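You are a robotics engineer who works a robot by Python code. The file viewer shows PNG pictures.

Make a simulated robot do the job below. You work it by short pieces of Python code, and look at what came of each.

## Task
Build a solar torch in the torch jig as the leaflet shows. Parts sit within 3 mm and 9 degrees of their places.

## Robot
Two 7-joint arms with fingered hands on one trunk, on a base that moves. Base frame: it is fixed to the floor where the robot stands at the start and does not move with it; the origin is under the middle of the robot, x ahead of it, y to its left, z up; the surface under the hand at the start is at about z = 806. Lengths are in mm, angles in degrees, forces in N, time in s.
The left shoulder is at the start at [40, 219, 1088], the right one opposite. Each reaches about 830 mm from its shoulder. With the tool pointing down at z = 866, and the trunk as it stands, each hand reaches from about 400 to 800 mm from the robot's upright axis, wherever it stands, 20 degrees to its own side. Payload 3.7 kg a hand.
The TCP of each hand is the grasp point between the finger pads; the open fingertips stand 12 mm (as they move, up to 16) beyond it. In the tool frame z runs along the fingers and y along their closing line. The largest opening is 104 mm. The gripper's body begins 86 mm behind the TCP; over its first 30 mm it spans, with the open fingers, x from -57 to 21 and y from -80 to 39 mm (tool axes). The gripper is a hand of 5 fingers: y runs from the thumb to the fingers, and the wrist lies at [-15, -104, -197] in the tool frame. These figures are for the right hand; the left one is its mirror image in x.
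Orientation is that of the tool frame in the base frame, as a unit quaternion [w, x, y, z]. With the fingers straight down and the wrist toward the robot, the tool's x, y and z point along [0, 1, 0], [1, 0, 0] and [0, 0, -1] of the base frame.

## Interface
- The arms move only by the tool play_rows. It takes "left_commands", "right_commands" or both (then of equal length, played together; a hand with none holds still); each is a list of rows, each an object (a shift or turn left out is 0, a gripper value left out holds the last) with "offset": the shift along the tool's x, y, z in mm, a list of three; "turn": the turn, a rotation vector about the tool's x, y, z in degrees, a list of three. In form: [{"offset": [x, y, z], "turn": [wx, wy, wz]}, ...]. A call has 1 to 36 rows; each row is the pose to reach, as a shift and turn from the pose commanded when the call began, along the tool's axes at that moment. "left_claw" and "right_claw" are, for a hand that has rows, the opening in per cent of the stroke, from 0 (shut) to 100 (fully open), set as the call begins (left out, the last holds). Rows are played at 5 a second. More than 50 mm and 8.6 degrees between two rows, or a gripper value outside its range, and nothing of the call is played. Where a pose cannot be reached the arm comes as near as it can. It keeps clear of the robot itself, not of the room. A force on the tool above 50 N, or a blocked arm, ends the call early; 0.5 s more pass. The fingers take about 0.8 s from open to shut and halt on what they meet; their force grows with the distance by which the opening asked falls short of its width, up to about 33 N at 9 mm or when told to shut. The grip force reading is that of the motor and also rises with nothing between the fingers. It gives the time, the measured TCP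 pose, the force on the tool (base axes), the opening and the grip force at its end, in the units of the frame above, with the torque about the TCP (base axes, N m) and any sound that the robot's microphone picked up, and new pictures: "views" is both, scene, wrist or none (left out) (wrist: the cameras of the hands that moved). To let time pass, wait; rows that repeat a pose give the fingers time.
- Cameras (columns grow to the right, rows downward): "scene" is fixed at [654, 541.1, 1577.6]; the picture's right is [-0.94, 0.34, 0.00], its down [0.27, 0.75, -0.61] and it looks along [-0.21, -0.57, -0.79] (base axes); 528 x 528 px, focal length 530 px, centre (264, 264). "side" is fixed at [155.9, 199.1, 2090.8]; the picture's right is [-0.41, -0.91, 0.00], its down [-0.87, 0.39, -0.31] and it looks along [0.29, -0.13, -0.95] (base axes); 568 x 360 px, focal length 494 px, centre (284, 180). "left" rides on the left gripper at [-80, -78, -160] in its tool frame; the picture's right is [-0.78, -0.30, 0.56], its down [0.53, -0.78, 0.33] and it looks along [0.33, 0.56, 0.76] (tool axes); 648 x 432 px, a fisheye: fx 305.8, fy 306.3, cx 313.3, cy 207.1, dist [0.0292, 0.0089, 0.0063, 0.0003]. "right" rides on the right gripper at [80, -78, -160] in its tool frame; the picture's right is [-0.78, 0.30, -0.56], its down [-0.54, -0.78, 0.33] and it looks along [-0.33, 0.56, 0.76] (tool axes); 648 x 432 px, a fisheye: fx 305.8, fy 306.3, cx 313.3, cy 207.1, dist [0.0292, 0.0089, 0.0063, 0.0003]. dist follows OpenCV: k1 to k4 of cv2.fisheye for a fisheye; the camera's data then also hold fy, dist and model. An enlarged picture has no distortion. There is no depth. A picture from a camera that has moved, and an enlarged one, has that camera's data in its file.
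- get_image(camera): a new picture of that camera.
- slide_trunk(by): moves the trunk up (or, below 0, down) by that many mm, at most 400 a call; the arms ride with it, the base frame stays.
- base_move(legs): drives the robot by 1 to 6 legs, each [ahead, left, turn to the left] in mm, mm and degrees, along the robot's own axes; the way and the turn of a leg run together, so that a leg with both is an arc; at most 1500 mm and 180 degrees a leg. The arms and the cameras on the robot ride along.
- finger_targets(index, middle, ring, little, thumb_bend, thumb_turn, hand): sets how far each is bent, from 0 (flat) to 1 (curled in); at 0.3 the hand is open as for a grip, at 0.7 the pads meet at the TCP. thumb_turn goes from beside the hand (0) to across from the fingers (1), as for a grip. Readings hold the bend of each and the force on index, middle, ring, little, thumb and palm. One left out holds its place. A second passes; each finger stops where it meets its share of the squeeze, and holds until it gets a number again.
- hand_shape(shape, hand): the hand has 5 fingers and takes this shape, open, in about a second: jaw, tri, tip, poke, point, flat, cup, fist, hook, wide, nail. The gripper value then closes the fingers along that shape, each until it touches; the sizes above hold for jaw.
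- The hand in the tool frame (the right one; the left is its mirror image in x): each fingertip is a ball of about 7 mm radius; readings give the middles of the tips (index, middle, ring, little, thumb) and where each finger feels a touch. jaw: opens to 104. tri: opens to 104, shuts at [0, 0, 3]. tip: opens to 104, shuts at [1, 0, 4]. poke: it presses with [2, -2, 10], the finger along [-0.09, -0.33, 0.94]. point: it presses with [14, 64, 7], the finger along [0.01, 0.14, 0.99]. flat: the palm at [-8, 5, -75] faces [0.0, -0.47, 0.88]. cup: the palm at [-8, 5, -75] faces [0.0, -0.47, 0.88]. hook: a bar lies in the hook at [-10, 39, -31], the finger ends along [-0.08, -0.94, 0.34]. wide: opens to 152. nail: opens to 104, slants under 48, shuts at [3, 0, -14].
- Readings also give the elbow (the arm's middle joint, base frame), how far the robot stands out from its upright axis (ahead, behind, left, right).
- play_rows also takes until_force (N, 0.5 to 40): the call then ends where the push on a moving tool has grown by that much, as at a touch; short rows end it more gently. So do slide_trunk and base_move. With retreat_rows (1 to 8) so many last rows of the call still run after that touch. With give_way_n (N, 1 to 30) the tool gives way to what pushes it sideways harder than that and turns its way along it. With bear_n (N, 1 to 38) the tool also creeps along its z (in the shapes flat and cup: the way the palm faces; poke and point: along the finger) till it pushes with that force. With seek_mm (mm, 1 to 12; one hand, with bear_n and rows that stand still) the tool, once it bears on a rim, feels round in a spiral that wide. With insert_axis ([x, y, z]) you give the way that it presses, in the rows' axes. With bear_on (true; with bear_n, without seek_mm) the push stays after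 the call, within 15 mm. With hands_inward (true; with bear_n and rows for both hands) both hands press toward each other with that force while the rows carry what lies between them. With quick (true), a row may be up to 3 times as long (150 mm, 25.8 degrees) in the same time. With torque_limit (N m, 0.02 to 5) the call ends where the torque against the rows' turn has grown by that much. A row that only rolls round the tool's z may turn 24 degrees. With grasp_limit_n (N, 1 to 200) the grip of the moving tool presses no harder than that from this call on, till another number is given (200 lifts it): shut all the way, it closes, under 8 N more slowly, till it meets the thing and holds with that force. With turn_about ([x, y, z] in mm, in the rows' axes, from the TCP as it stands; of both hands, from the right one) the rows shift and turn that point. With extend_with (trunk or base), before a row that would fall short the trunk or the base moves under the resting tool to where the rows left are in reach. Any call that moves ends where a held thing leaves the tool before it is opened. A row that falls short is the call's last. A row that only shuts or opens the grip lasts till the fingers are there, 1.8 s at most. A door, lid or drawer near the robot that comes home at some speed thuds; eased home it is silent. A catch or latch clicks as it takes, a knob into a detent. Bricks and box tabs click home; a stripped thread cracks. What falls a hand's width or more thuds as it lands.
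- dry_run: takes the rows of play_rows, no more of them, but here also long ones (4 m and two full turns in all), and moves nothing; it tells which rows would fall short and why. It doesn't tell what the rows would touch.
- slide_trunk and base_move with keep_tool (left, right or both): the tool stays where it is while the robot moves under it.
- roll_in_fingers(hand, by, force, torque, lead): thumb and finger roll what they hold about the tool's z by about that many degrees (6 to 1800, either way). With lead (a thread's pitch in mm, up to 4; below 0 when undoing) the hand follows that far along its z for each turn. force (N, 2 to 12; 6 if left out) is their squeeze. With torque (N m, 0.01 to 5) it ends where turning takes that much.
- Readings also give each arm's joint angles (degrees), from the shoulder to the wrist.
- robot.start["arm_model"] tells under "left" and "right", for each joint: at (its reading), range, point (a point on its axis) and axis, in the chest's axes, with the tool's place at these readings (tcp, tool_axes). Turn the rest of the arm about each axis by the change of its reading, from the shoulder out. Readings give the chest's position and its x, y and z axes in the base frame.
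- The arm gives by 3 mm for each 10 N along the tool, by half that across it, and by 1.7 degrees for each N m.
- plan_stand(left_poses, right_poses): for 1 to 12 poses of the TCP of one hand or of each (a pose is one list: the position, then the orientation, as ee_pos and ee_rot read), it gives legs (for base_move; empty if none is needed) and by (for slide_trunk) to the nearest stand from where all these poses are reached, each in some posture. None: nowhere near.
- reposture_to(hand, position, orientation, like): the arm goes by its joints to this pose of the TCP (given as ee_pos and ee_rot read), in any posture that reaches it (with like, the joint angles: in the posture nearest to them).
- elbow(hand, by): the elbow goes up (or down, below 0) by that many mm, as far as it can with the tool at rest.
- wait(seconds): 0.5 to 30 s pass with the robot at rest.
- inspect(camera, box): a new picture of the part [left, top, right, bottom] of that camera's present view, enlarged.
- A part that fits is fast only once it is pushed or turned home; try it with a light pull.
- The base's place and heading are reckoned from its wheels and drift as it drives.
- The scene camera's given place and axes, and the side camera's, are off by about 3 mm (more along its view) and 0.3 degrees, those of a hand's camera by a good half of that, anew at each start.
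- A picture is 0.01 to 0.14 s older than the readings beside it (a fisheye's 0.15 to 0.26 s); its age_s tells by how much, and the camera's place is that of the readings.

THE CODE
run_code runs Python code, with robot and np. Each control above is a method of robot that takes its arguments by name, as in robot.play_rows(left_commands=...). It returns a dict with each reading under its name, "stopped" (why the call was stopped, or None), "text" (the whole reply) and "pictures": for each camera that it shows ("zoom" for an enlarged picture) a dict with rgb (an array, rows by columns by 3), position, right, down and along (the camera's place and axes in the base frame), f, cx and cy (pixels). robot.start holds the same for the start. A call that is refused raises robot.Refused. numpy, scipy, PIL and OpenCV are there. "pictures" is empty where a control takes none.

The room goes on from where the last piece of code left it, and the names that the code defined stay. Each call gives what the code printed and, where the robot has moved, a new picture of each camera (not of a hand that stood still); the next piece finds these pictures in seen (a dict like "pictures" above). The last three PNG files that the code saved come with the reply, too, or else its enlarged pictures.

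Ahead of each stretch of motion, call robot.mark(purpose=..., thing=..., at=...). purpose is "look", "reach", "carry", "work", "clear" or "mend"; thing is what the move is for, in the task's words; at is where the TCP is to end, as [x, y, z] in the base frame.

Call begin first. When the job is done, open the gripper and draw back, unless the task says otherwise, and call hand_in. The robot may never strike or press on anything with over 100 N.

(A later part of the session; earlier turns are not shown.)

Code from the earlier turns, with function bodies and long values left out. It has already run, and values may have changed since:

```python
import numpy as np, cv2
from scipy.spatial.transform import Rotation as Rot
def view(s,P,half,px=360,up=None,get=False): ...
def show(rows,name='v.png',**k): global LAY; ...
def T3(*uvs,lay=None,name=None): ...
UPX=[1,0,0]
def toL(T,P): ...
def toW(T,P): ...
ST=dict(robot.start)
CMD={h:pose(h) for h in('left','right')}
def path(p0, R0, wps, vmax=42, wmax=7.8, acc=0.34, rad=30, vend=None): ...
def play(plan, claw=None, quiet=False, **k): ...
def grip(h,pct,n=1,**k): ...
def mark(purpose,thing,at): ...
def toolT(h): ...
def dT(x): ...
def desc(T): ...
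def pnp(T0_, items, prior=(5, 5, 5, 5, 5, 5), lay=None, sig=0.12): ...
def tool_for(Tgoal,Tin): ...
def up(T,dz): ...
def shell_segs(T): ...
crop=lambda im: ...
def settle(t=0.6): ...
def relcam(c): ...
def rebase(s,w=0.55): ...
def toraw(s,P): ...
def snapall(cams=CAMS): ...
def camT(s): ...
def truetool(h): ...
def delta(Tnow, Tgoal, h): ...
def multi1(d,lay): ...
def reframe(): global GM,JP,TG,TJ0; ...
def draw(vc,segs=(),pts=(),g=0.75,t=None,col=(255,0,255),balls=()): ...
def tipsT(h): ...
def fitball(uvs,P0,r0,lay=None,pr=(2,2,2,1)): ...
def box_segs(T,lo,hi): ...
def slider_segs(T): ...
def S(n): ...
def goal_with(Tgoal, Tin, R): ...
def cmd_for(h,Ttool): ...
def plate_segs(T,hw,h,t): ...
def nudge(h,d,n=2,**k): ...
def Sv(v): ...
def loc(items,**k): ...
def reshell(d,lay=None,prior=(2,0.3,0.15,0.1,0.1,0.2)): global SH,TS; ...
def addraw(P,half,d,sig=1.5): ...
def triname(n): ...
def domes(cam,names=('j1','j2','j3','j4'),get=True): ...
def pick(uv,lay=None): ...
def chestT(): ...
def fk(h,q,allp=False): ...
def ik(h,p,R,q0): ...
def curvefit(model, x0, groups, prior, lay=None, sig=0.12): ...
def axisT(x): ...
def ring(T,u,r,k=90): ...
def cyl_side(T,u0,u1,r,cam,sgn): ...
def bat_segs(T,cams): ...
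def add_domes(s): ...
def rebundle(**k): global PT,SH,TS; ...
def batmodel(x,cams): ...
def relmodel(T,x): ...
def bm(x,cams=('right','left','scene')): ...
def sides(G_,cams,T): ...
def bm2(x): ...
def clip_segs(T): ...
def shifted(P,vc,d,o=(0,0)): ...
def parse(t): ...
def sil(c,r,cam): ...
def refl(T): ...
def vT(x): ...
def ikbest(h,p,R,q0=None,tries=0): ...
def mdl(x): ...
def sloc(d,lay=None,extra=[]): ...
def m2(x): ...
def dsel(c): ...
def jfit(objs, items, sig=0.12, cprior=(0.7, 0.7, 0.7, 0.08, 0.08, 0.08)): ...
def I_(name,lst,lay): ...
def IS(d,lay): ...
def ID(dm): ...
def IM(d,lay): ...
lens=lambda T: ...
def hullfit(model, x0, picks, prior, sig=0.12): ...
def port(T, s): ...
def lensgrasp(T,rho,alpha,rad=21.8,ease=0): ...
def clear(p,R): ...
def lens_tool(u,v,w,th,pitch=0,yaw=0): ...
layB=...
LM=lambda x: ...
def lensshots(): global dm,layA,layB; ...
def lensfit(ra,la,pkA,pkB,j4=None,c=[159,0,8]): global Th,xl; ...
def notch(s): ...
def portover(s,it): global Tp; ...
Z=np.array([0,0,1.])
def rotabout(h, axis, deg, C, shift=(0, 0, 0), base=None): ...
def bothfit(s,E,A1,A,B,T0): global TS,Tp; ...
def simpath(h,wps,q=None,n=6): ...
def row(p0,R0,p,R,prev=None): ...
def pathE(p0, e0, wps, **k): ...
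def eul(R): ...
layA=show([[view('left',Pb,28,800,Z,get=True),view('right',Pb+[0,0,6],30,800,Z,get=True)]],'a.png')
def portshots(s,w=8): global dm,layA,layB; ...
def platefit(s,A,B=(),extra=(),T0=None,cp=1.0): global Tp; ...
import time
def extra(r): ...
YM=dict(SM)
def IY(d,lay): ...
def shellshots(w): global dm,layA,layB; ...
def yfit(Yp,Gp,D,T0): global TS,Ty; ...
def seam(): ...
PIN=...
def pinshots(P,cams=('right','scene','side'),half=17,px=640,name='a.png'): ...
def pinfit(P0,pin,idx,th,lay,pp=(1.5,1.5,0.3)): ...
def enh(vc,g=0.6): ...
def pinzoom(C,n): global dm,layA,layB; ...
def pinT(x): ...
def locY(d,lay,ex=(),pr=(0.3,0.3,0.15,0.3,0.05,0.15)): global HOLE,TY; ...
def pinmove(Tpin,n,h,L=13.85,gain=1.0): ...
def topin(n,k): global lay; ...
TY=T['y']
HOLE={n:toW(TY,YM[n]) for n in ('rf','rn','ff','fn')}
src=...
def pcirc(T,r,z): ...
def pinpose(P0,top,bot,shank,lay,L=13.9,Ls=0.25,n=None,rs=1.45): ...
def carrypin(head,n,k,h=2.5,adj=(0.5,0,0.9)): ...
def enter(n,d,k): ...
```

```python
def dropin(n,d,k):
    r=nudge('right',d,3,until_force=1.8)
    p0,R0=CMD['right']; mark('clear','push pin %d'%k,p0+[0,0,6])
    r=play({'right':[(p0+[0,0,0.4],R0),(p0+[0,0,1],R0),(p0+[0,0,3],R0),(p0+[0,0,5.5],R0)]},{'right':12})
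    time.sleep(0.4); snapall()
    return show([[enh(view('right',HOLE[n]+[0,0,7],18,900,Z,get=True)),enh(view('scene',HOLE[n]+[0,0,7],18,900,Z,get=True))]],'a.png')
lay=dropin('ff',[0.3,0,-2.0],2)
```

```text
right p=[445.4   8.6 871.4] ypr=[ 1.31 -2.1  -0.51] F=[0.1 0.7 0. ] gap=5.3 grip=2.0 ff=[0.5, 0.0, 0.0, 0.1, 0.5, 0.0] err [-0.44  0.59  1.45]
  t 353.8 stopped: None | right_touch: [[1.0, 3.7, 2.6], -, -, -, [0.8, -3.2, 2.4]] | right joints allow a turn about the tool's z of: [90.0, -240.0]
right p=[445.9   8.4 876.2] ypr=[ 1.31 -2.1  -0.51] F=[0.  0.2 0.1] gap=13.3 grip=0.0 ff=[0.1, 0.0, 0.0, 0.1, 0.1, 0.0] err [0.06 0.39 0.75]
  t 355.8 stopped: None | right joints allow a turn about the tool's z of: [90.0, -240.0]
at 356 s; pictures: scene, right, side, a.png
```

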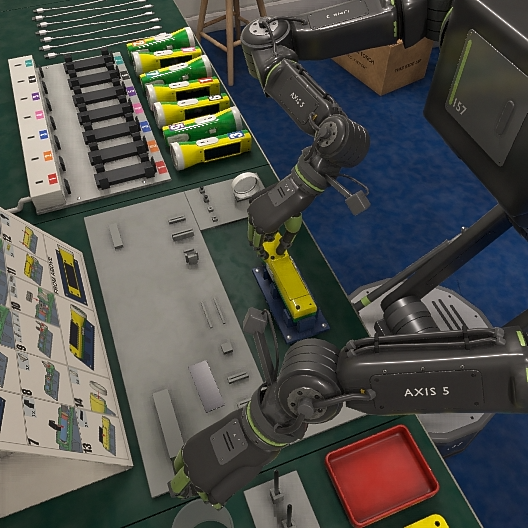

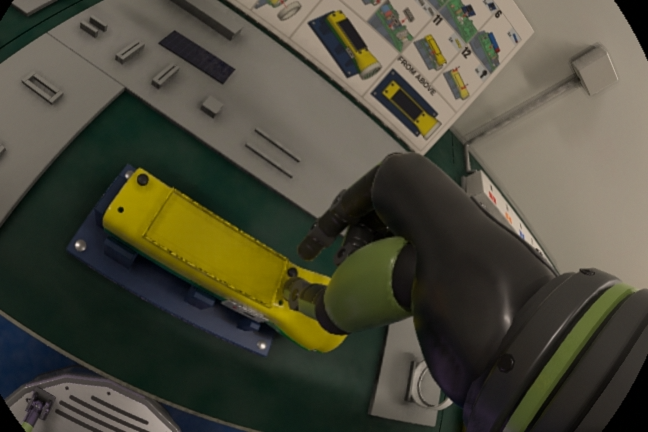

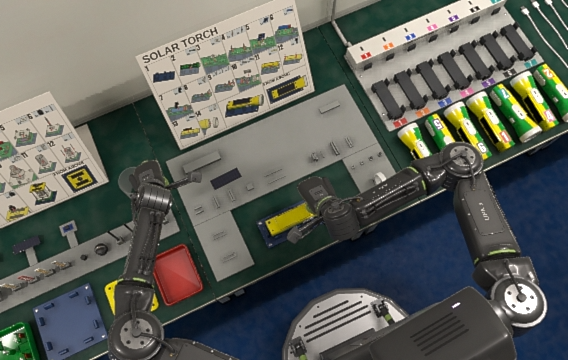

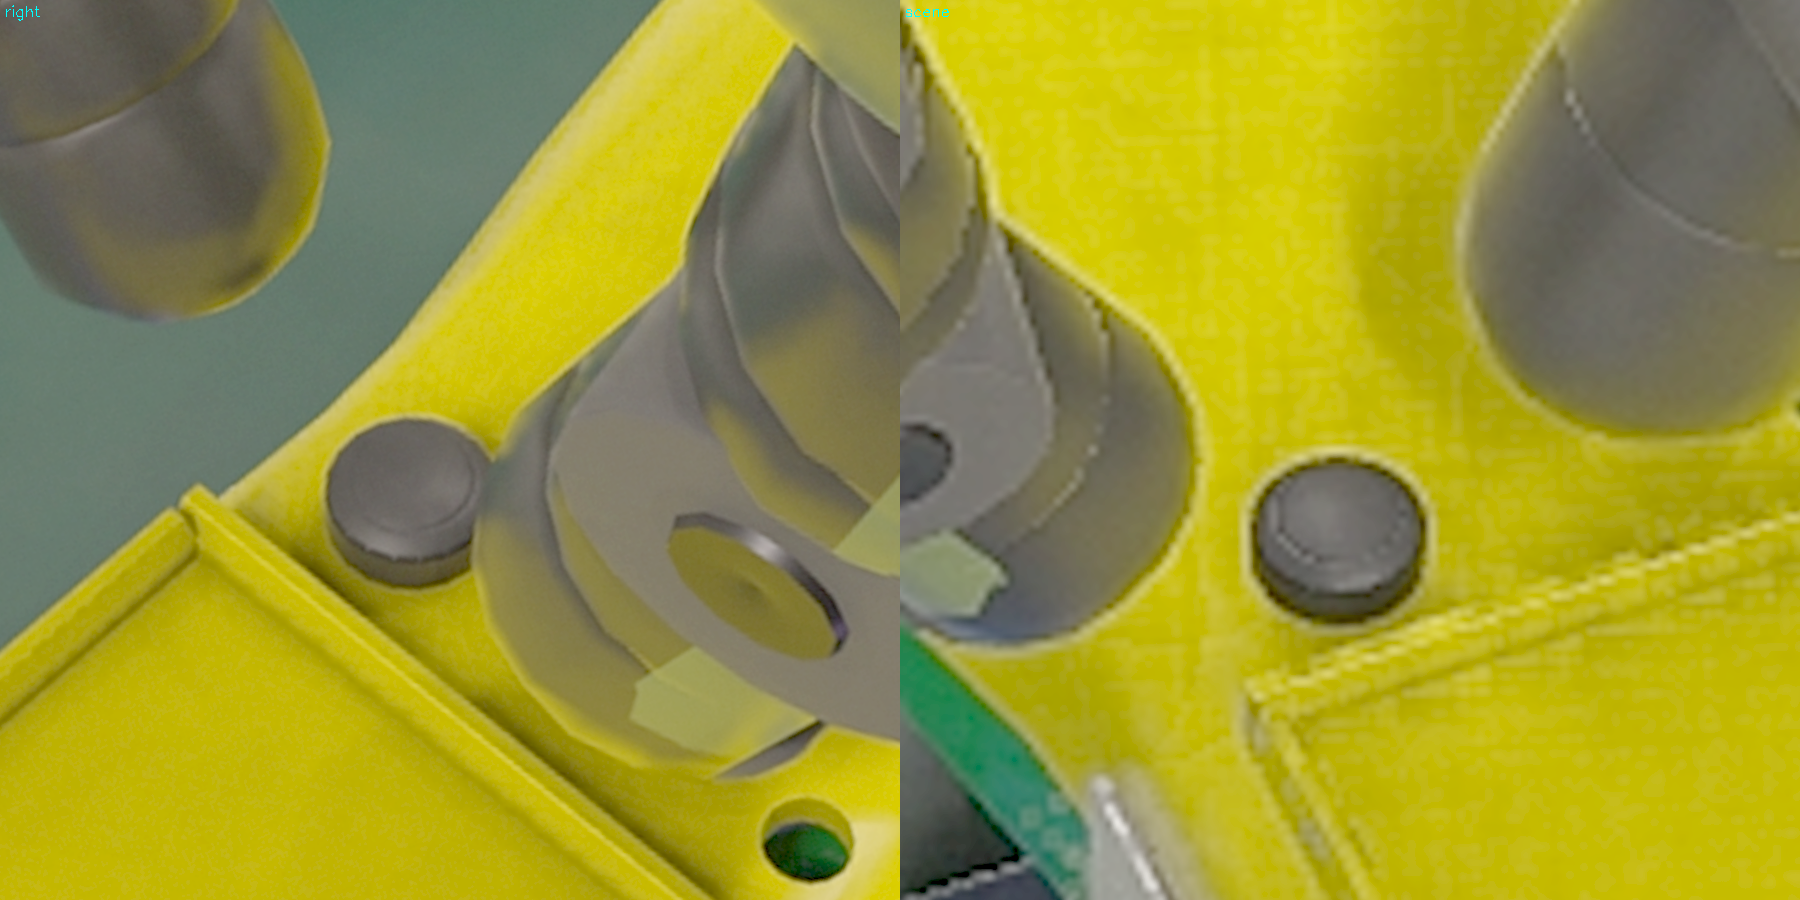

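```python
def press(n,k,ph,pi,F=7):
    Ph,_=T3(*ph,lay=lay); Pi,_=T3(*pi,lay=lay); print(Ph-HOLE[n],Pi-HOLE[n])
    p0,R0=CMD['right']; d=Ph+[0,0,0.7+6.7]-Pi; print(d)
    mark('work','push pin %d'%k,p0+d-[0,0,4])
    rows=path(p0,R0,[(p0+d*[1,1,0]+[0,0,min(0,d[2]+2.0)],R0,6)]); pe=p0+d
    rows+=[(pe-[0,0,1.2*j],R0) for j in range(0,8)]
    return play({'right':rows},until_force=F)
r=press('ff',2,[(410,487),(1338,523)],[(167,160),(1030,472)])
```

```text
[1.07 1.26 4.4 ] [14.32  1.69 14.22]
[-13.26  -0.42  -2.42]
right p=[432.1   7.2 872.4] ypr=[ 1.31 -2.1  -0.51] F=[-0.5  0.8  0.6] gap=9.0 grip=0.0 ff=[0.6, 0.1, 0.0, 0.0, 0.1, 0.1] err [-0.49 -0.39  7.77]
  t 358.3 stopped: stopped in row 10 (right hand): the force on the tool changed by as much as was asked; the commanded pose now lies on the row's line, as far along as the tool got | right_touch: [[0.2, 14.2, 11.8], -, -, -, -] | right joints allow a turn about the tool's z of: [90.0, -240.0] | heard: snap | stopped in row 10 (right hand): the force on the tool changed by as much as was asked; the commanded pose now lies on the row's line, as far along as the tool got
at 358 s; pictures: scene, right, side
```

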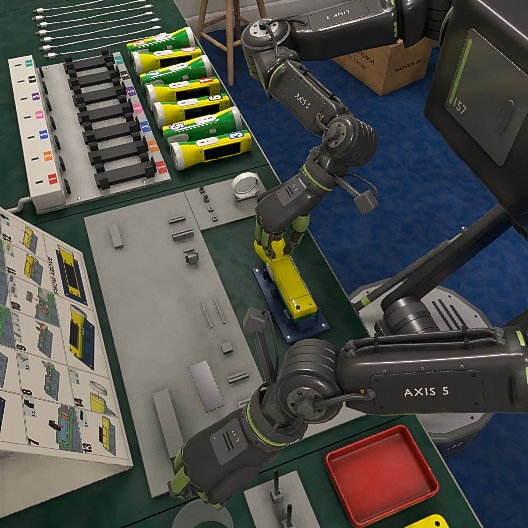

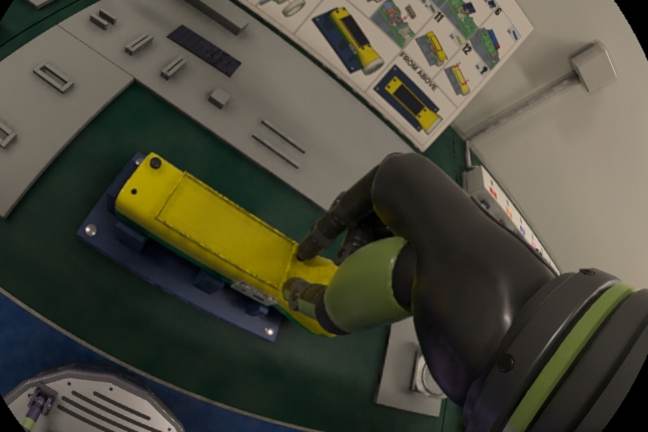

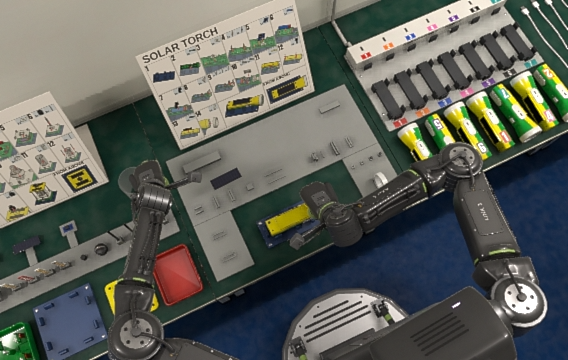

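```python
GOFF=np.array([0.7,0.0,1.2])
topin('r3',3)
layS=show([[view('scene',toW(TY,[5,0,12]),28,640,UPX,get=True),view('scene',toW(TY,[135,0,12]),42,640,UPX,get=True)],
           [view('side',toW(TY,[5,0,12]),28,640,UPX,get=True),view('side',toW(TY,[135,0,12]),42,640,UPX,get=True)]],'b.png')
```

```text
right p=[ 505.2 -218.2  821.9] ypr=[ 0.81 -2.27  0.15] F=[-0.7  0.4  0.2] gap=12.1 grip=0.0 ff=[0.0, 0.0, 0.0, 0.0, 0.1, 0.0] err [-0.12 -3.25 -0.15]
  t 361.4 stopped: None | right joints allow a turn about the tool's z of: [120.0, -210.0]
13
at 361 s; pictures: scene, right, side, a.png, b.png
```

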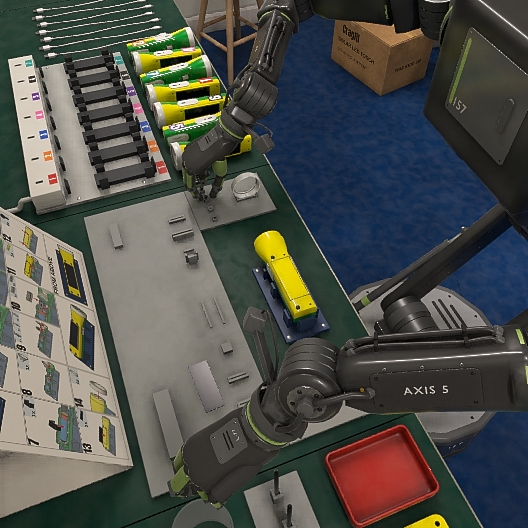

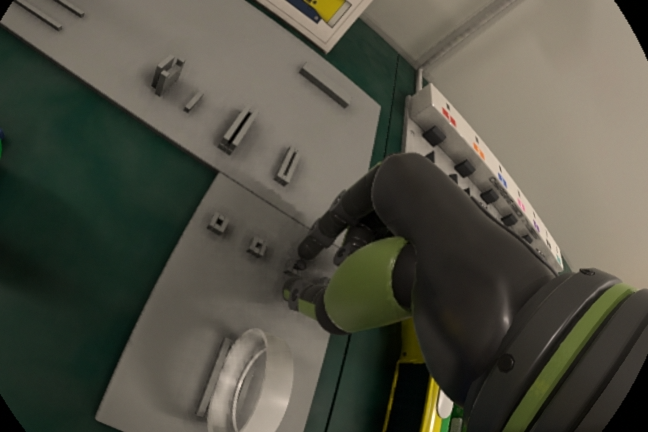

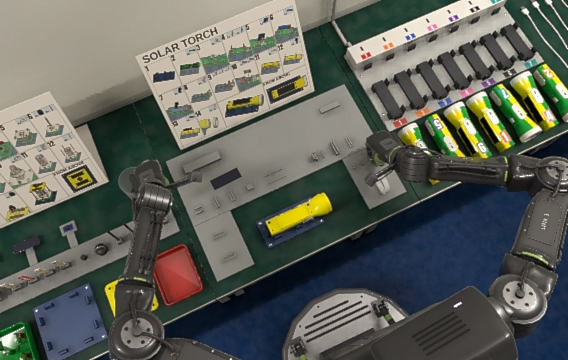

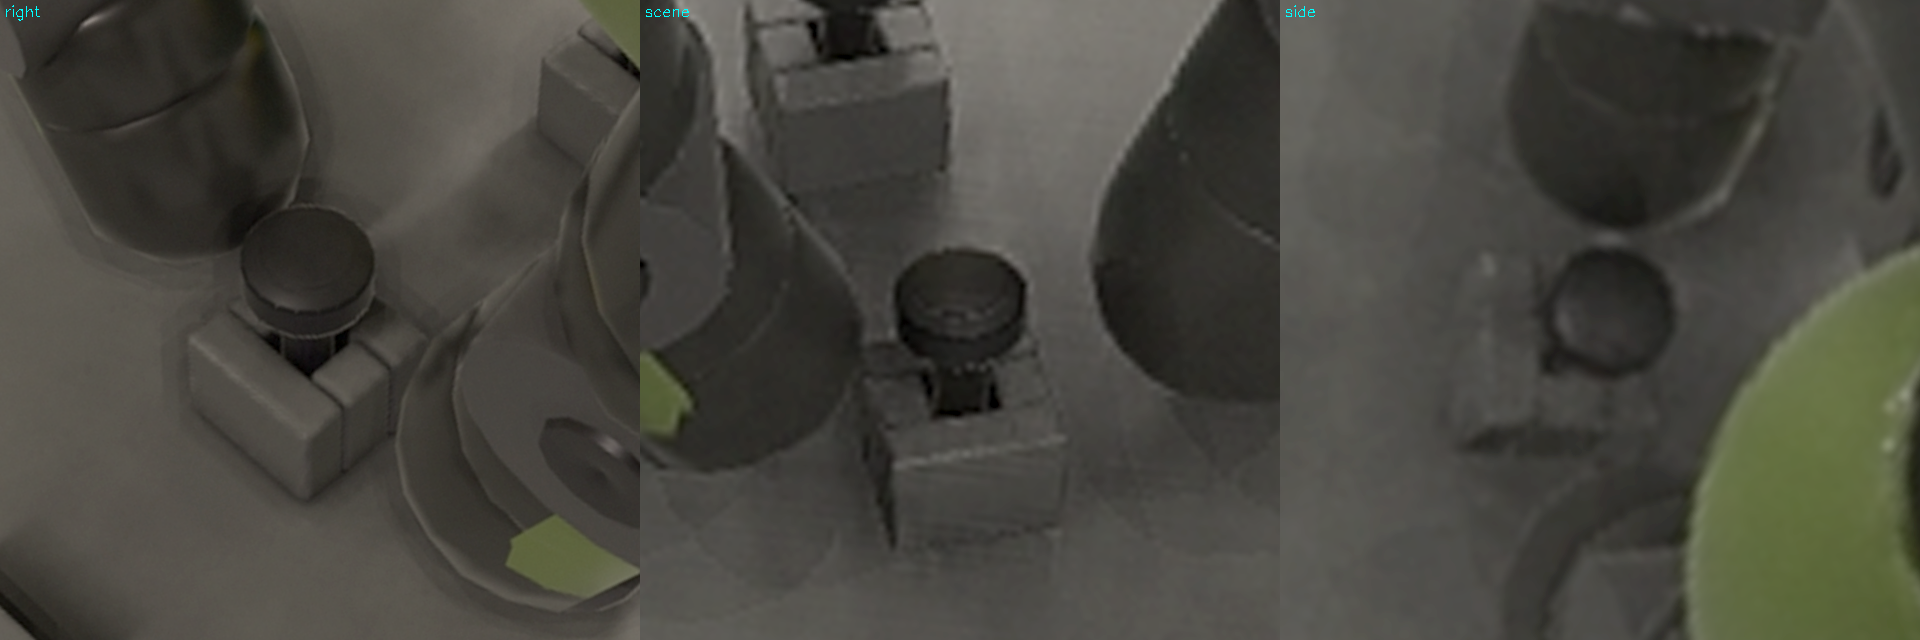

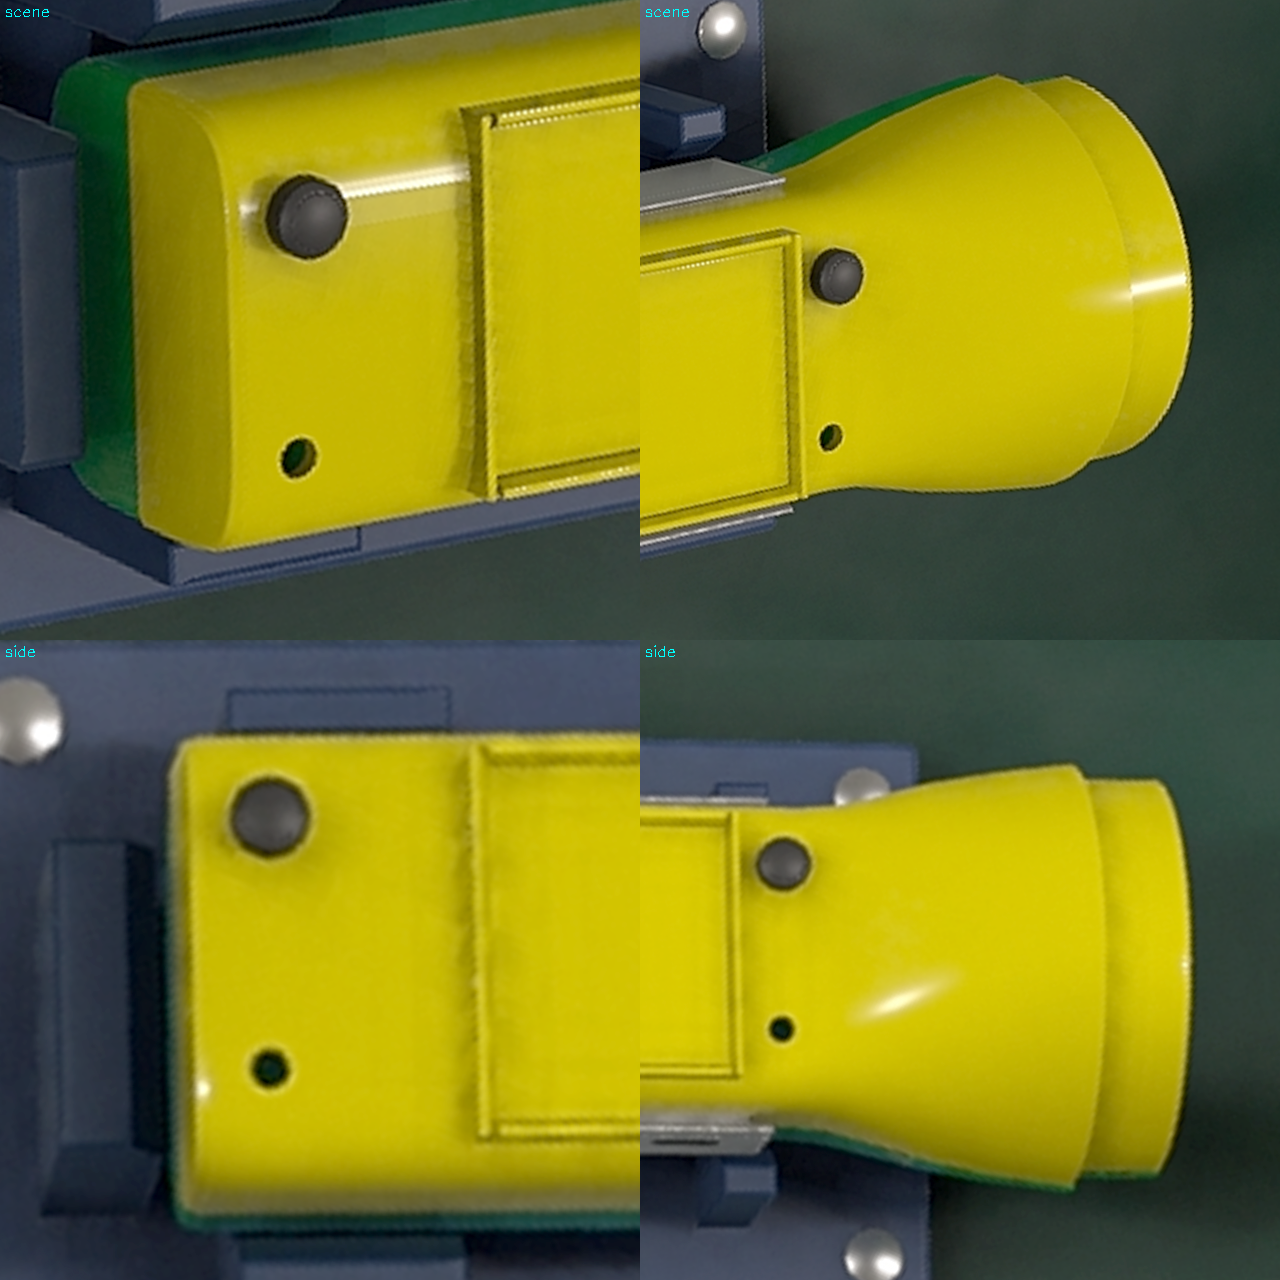

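```python
T=jfit({'y':(TY,(1,1,0.2,0.3,0.1,0.5))},IY({'rn':[(298,458),(271,1069)],'fn':[(830,437),(782,1028)]},layS)); TY=T['y']; print(desc(TY)); HOLE={n:toW(TY,YM[n]) for n in ('rf','rn','ff','fn')}
print('pin 2 rim',toL(TY,T3((841,278),(784,864),lay=layS)[0]))
Pp=pinfit(PIN['r3'],[(308,258),(961,297),(1610,312)],[(185,138),(737,346),(1632,105)],[(540,462),(1232,262)],lay)
```

```text
y d [ 0.03  0.36 -0.11  0.04  0.02  0.12] sd [0.09 0.12 0.15 0.29 0.08 0.07]
 res [0.1  0.11 0.14 0.13]
p=[431.36 117.27 842.74] rot=[  0.16  -0.11 -88.5 ]
pin 2 rim [110.76  10.46  18.88]
 shot right [-1.5   1.52  1.5  -0.03 -0.06 -0.04]
  pin d [ 0.01  0.05 -0.04 -0.    0.    0.  ] sd [0.09 0.13 0.19 1.   1.   1.  ]
  i d [-1.79  1.04 -0.78 -0.   -0.   -0.  ] sd [0.12 0.18 0.35 1.   1.   1.  ]
  t d [-2.32  1.31 -0.7   0.    0.    0.  ] sd [0.13 0.33 0.46 1.   1.   1.  ]
 res [0.2  0.15 0.06 0.1  0.54 0.24 0.39 0.44]
pin [ 504.63 -214.9   820.81] index-pin [12.01 -1.95 -2.81] thumb-pin [-15.42  -2.13  -3.13] [-1.05 -3.39 -2.74]
pin in tool [ 3.44  0.47 -1.47] tips in tool [[  1.32  12.33   1.81]
 [  1.51 -15.1    1.04]]
Traceback (most recent call last):
  File "code325", line 3, in <module>
    Pp=pinfit(PIN['r3'],[(308,258),(961,297),(1610,312)],[(185,138),(737,346),(1632,105)],[(540,462),(1232,262)],lay)
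  File "code302", line 5, in pinfit
    show([[recal(l[2]) for l in lay]],'a.png',balls=[(T['i'][:3,3],6.7),(T['t'][:3,3],7.4)],segs=[(P,P-[0,0,14])]); return P
    ~~~~^^^^^^^^^^^^^^^^^^^^^^^^^^^^^^^^^^^^^^^^^^^^^^^^^^^^^^^^^^^^^^^^^^^^^^^^^^^^^^^^^^^^^^^^^^^^^^^^^^^^^^^^^^
  File "code29", line 7, in draw
    for sg in list(segs)+[circ(P,np.asarray(P)-vc['position'],r) for P,r in balls]:
                          ~~~~^^^^^^^^^^^^^^^^^^^^^^^^^^^^^^^^^^
  File "code307", line 4, in circ
    def circ(T,r,z): return toW(T,np.c_[r*np.cos(TH),r*np.sin(TH),np.full_like(TH,z)])
                                        ~^~~~~~~~~~~
ValueError: operands could not be broadcast together with shapes (3,) (241,)
at 361 s; pictures: none, as the robot has not moved
```

```python
print(repr(src)[:300])
def circ(P,n,r,k=40):
    n=np.asarray(n,float)/np.linalg.norm(n); a=np.cross(n,[0.3,0.5,0.81]); a/=np.linalg.norm(a); b=np.cross(n,a); t=np.linspace(0,2*np.pi,k+1)[:,None]
    return np.asarray(P)+r*(np.cos(t)*a+np.sin(t)*b)
r=nudge('right',[1.2,1.8,1.3],1)
r=grip('right',0,n=1,grasp_limit_n=2)
time.sleep(0.4)
lay=pinshots(PIN['r3']-[0,0,2]); print(ST['right_fingertips'])
```

```text
"\ndef hullfit(model,x0,picks,prior,sig=0.12):\n    # model(x) -> 3D points of a convex body; picks (vc,uv) lie on its outline\n    O=[(recal(vc),u) for vc,u in picks]\n    def e(x):\n        C=model(x); out=[]; H={}\n        for vc,u in O:\n            if id(vc) not in H: H[id(vc)]=ConvexHull(proj(
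right p=[ 505.3 -215.6  822. ] ypr=[ 0.81 -2.27  0.15] F=[ 0.5 -0.9 -0.6] gap=12.1 grip=0.1 ff=[0.0, 0.0, 0.0, 0.2, 0.0, 0.0] err [-1.22 -2.45 -1.35]
  t 361.9 stopped: None | right joints allow a turn about the tool's z of: [120.0, -210.0]
right p=[ 505.1 -215.4  822.3] ypr=[ 0.73 -2.51  0.07] F=[-0.1 -0.6  0.2] gap=1.9 grip=1.9 ff=[1.9, 0.0, 0.0, 0.0, 2.3, 0.0] err [-1.42 -2.25 -1.05]
  t 363.0 stopped: None | left_mean force: [0.04, -0.2, -0.02] | right_mean force: [-0.36, 0.29, 0.05] | right_touch: [[0.2, 3.9, 3.9], -, -, -, [0.1, -3.4, 4.3]] | right joints allow a turn about the tool's z of: [120.0, -210.0]
[[0.9, 10.0, 3.8], [-8.0, -3.1, -49.6], [-25.3, -6.2, -57.6], [-36.1, -7.7, -64.3], [0.0, -8.8, 2.7]]
at 363 s; pictures: scene, right, side, a.png
```

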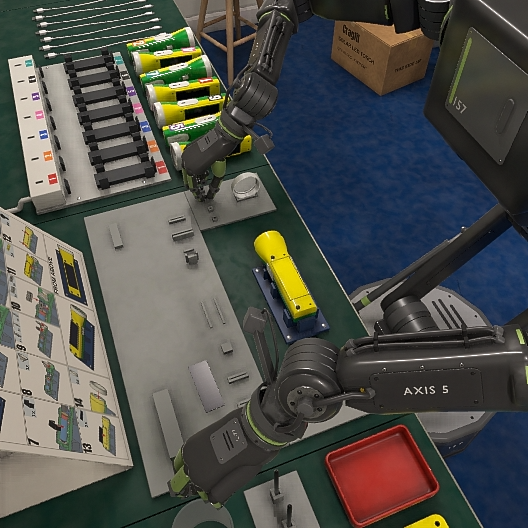

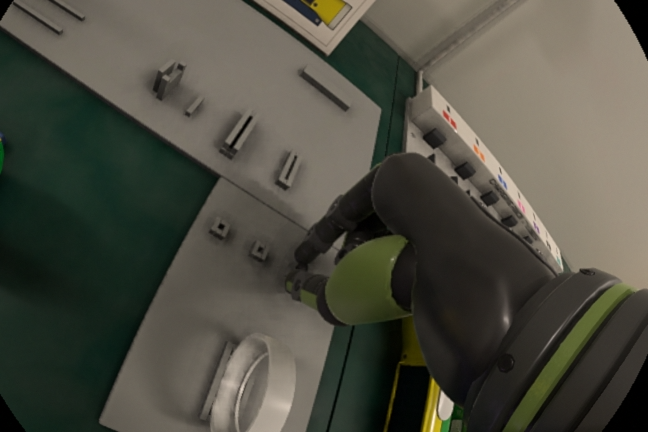

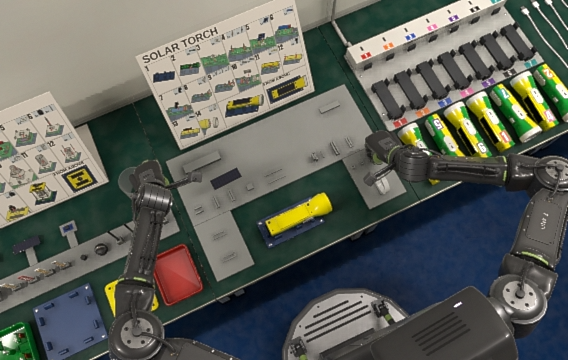

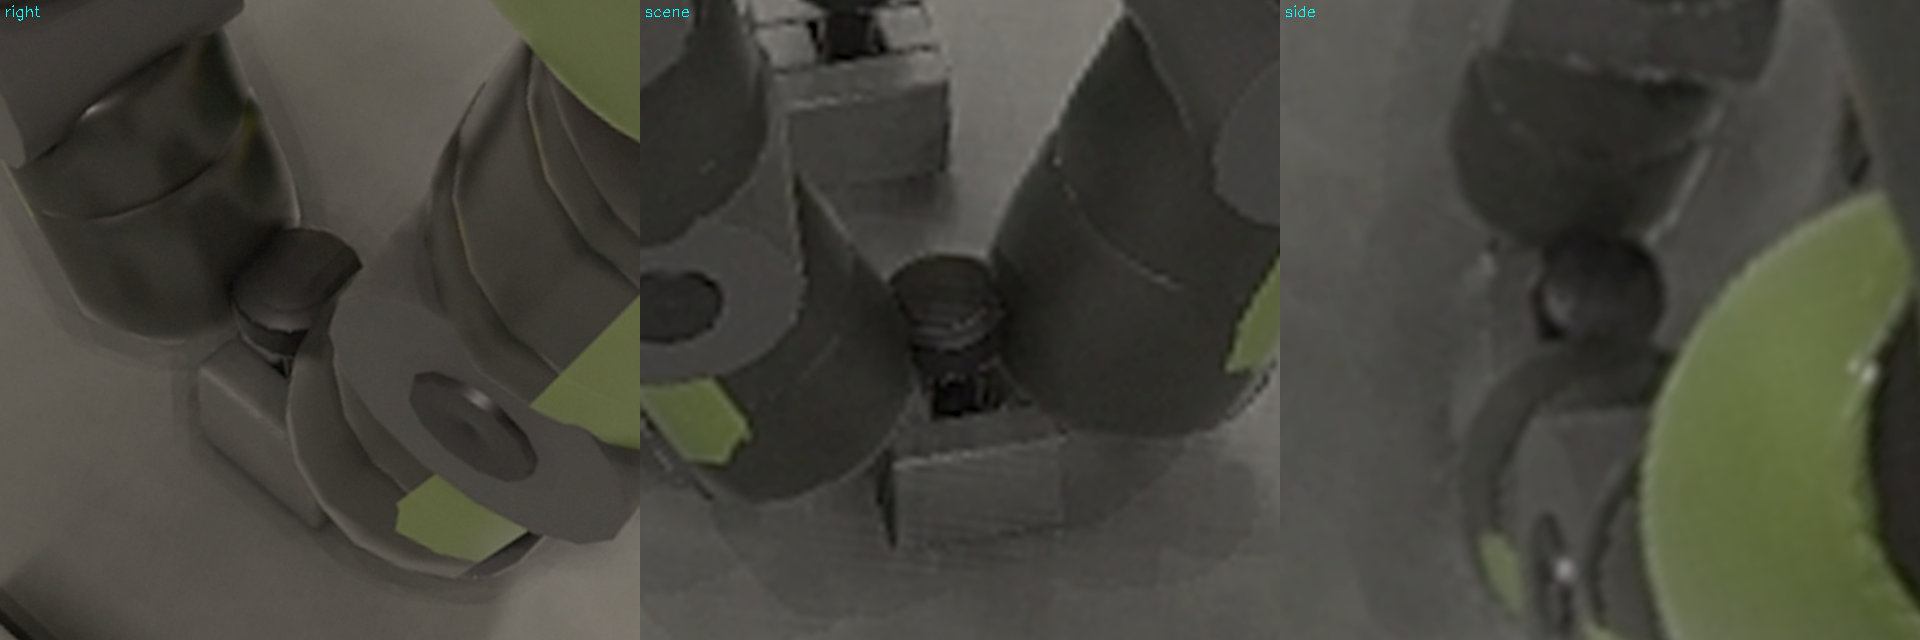

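```python
def carrypin(head,n,k,h=2.5,adj=(0,0,0.3),rot=(0,0)):
    pc,Rc=CMD['right']; Q=Rot.from_euler('xy',rot,degrees=True).as_matrix(); Rg=Q@Rc
    pg=HOLE[n]+[0,0,h+13.85]+Q@(pc-head)+adj
    pr=path(pc,Rc,[(pc+[0,0,30],Rc,8),(pc+[-10,35,78],Rc),(pg+[0,-8,24],Rg),(pg,Rg,7)],rad=[15,35,14])
    mark('carry','push pin %d'%k,pg-[0,0,h+3.5])
    r=play({'right':pr}); time.sleep(0.5); snapall(); pinzoom(HOLE[n]+[0,0,h+13.85],n); return r
r=carrypin(np.array([505.3,-214.4,820.85]),'rn',3,rot=(1.5,-1.5),adj=(0,-0.3,0.5))
```

```text
right p=[422.2 116.3 878.9] ypr=[ 0.51 -3.98  1.68] F=[ 0.4 -0.7 -0.1] gap=2.5 grip=2.1 ff=[2.0, 0.1, 0.0, 0.0, 2.0, 0.0] err [ 0.73 -1.56  0.28]
  t 366.5 stopped: None | right_touch: [[-0.1, 4.0, 4.2], -, -, -, [0.0, -2.6, 4.1]] | right joints allow a turn about the tool's z of: [80.0, -200.0]
right domes [('j1', [-1.09, 1.0]), ('j3', [-1.09, 0.74]), ('j4', [-1.54, 0.63])]
at 367 s; pictures: scene, right, side, a.png, b.png
```

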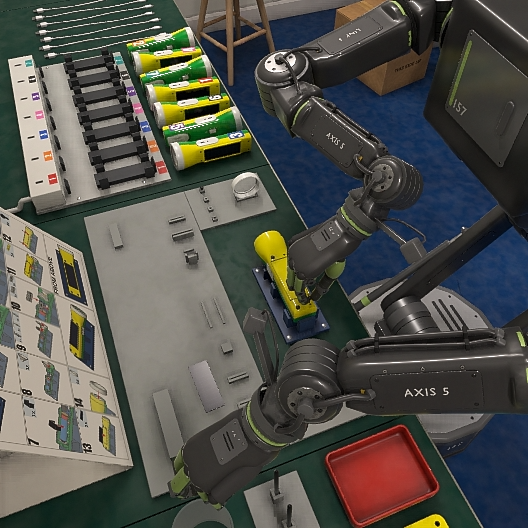

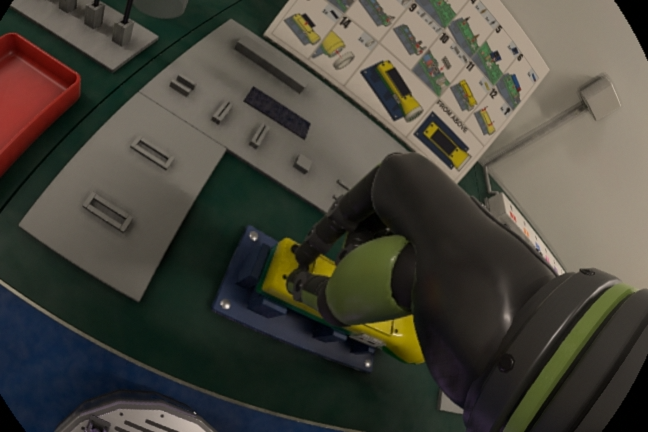

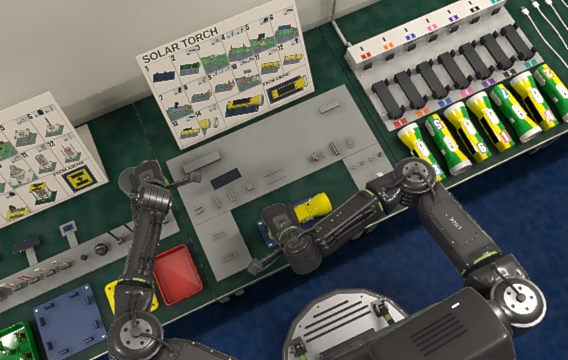

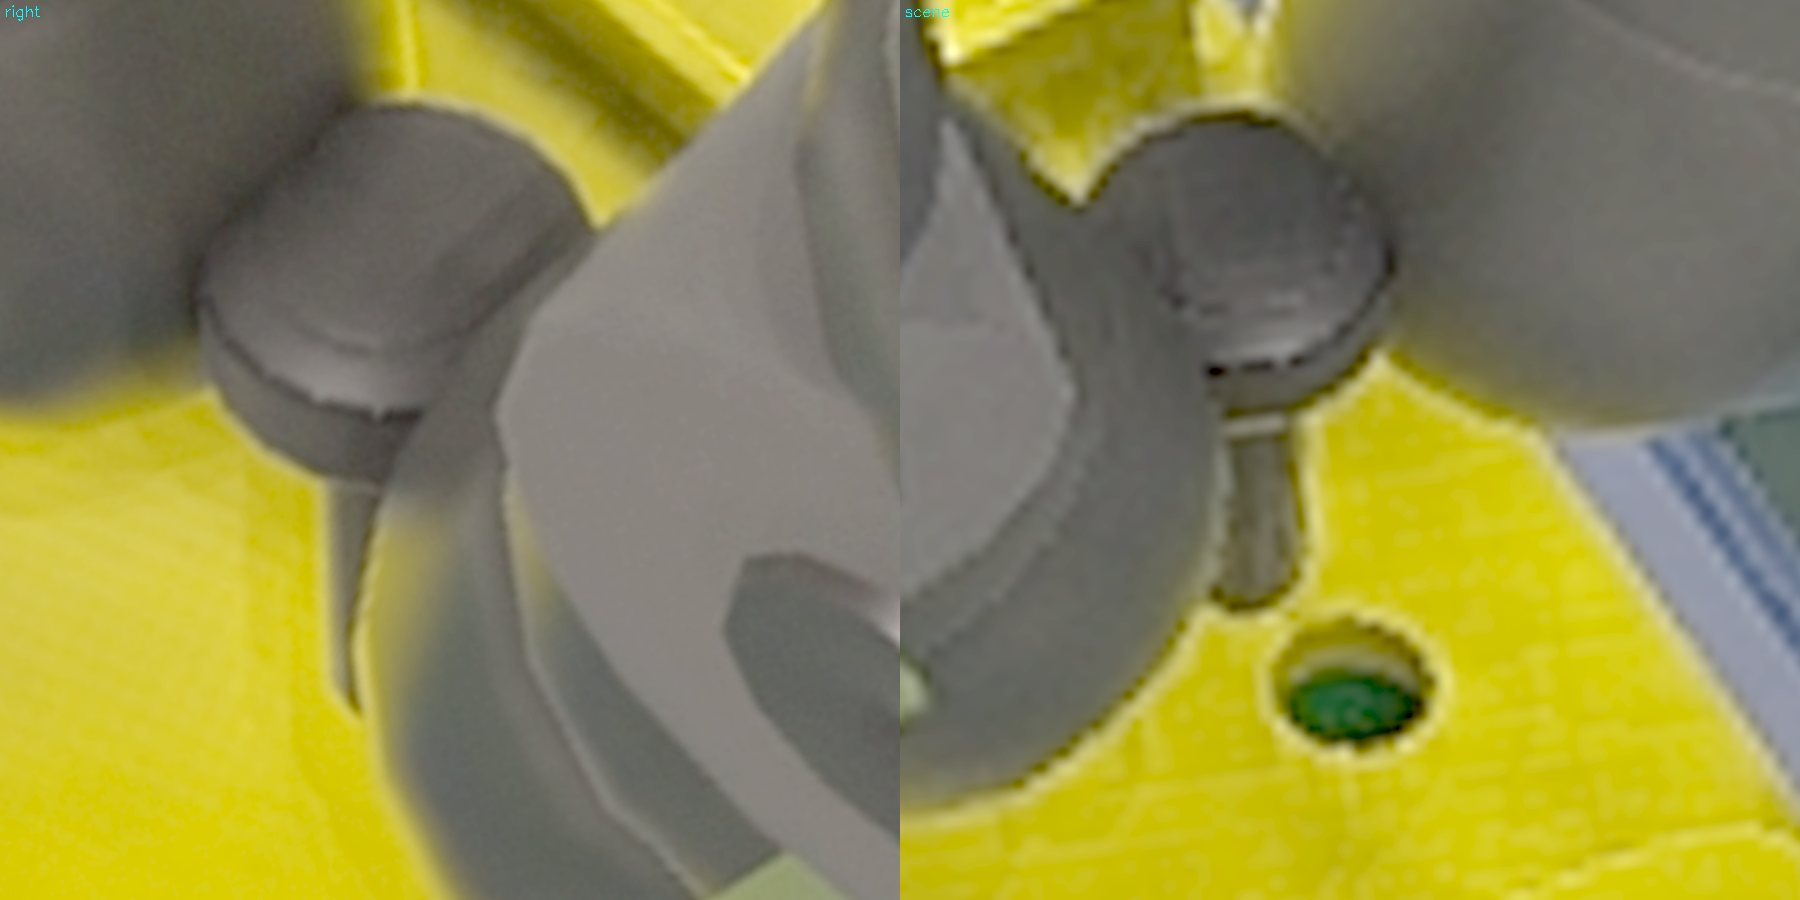

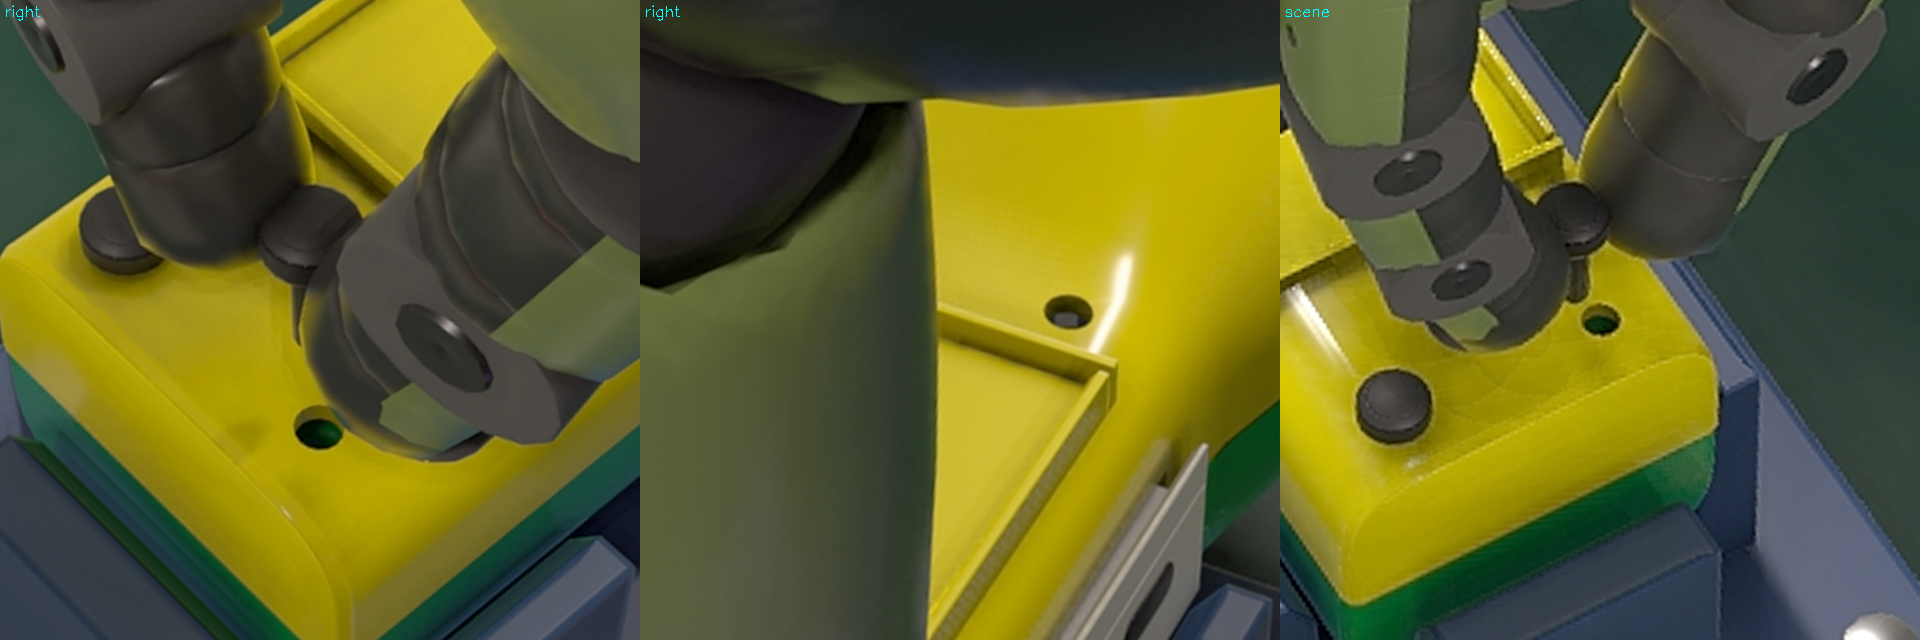

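```python
locY({'rn':[(319,427),(1601,320)],'fn':[(1068,311)]},layB)
Tpin=pinpose(HOLE['rn']+[2,-1,17],[(390,102),(460,108),(530,142),(585,205),(200,280),(230,350),(300,398),(380,416),(1090,185),(1150,128),(1230,110),(1290,120),(1392,255),(1360,320),(1300,362),(1225,372)],
  [(210,385),(255,445),(325,480),(1300,405),(1360,372)],[(328,510),(330,600),(333,670),(356,712),(1302,450),(1305,520),(1300,570),(1280,598),(1245,612)],layA,n='rn',rs=1.35,L=13.3)
```

```text
shot right [ 1.29 -0.26 -0.56  0.06  0.06 -0.  ]
  y d [-0.1  -0.04  0.01  0.01  0.    0.07] sd [0.12 0.12 0.13 0.28 0.05 0.08]
 res [0.01 0.01 0.03 0.02 0.04 0.03]
p=[431.32 117.37 842.74] rot=[  0.17  -0.11 -88.44]
pin [423.2  116.89 878.76] [-0.18  0.94 12.89  3.52  3.47  0.15 -1.68  0.38] sd [0.15 0.26 0.43 0.4  0.35 0.17 0.03 0.03 0.31 0.22 0.38] 
 res [-0.04 -0.01 -0.02  0.05 -0.04  0.01 -0.02 -0.02  0.01  0.01 -0.04 -0.08  0.05  0.06  0.1   0.05 -0.   -0.01 -0.05 -0.22 -0.05  0.01  0.03  0.03  0.01  0.04
  0.07 -0.04 -0.06 -0.01]
head-hole [ 2.93 -0.17 19.55] tip-hole [ 2.72 -0.21  6.66]
at 367 s; pictures: a.png
```

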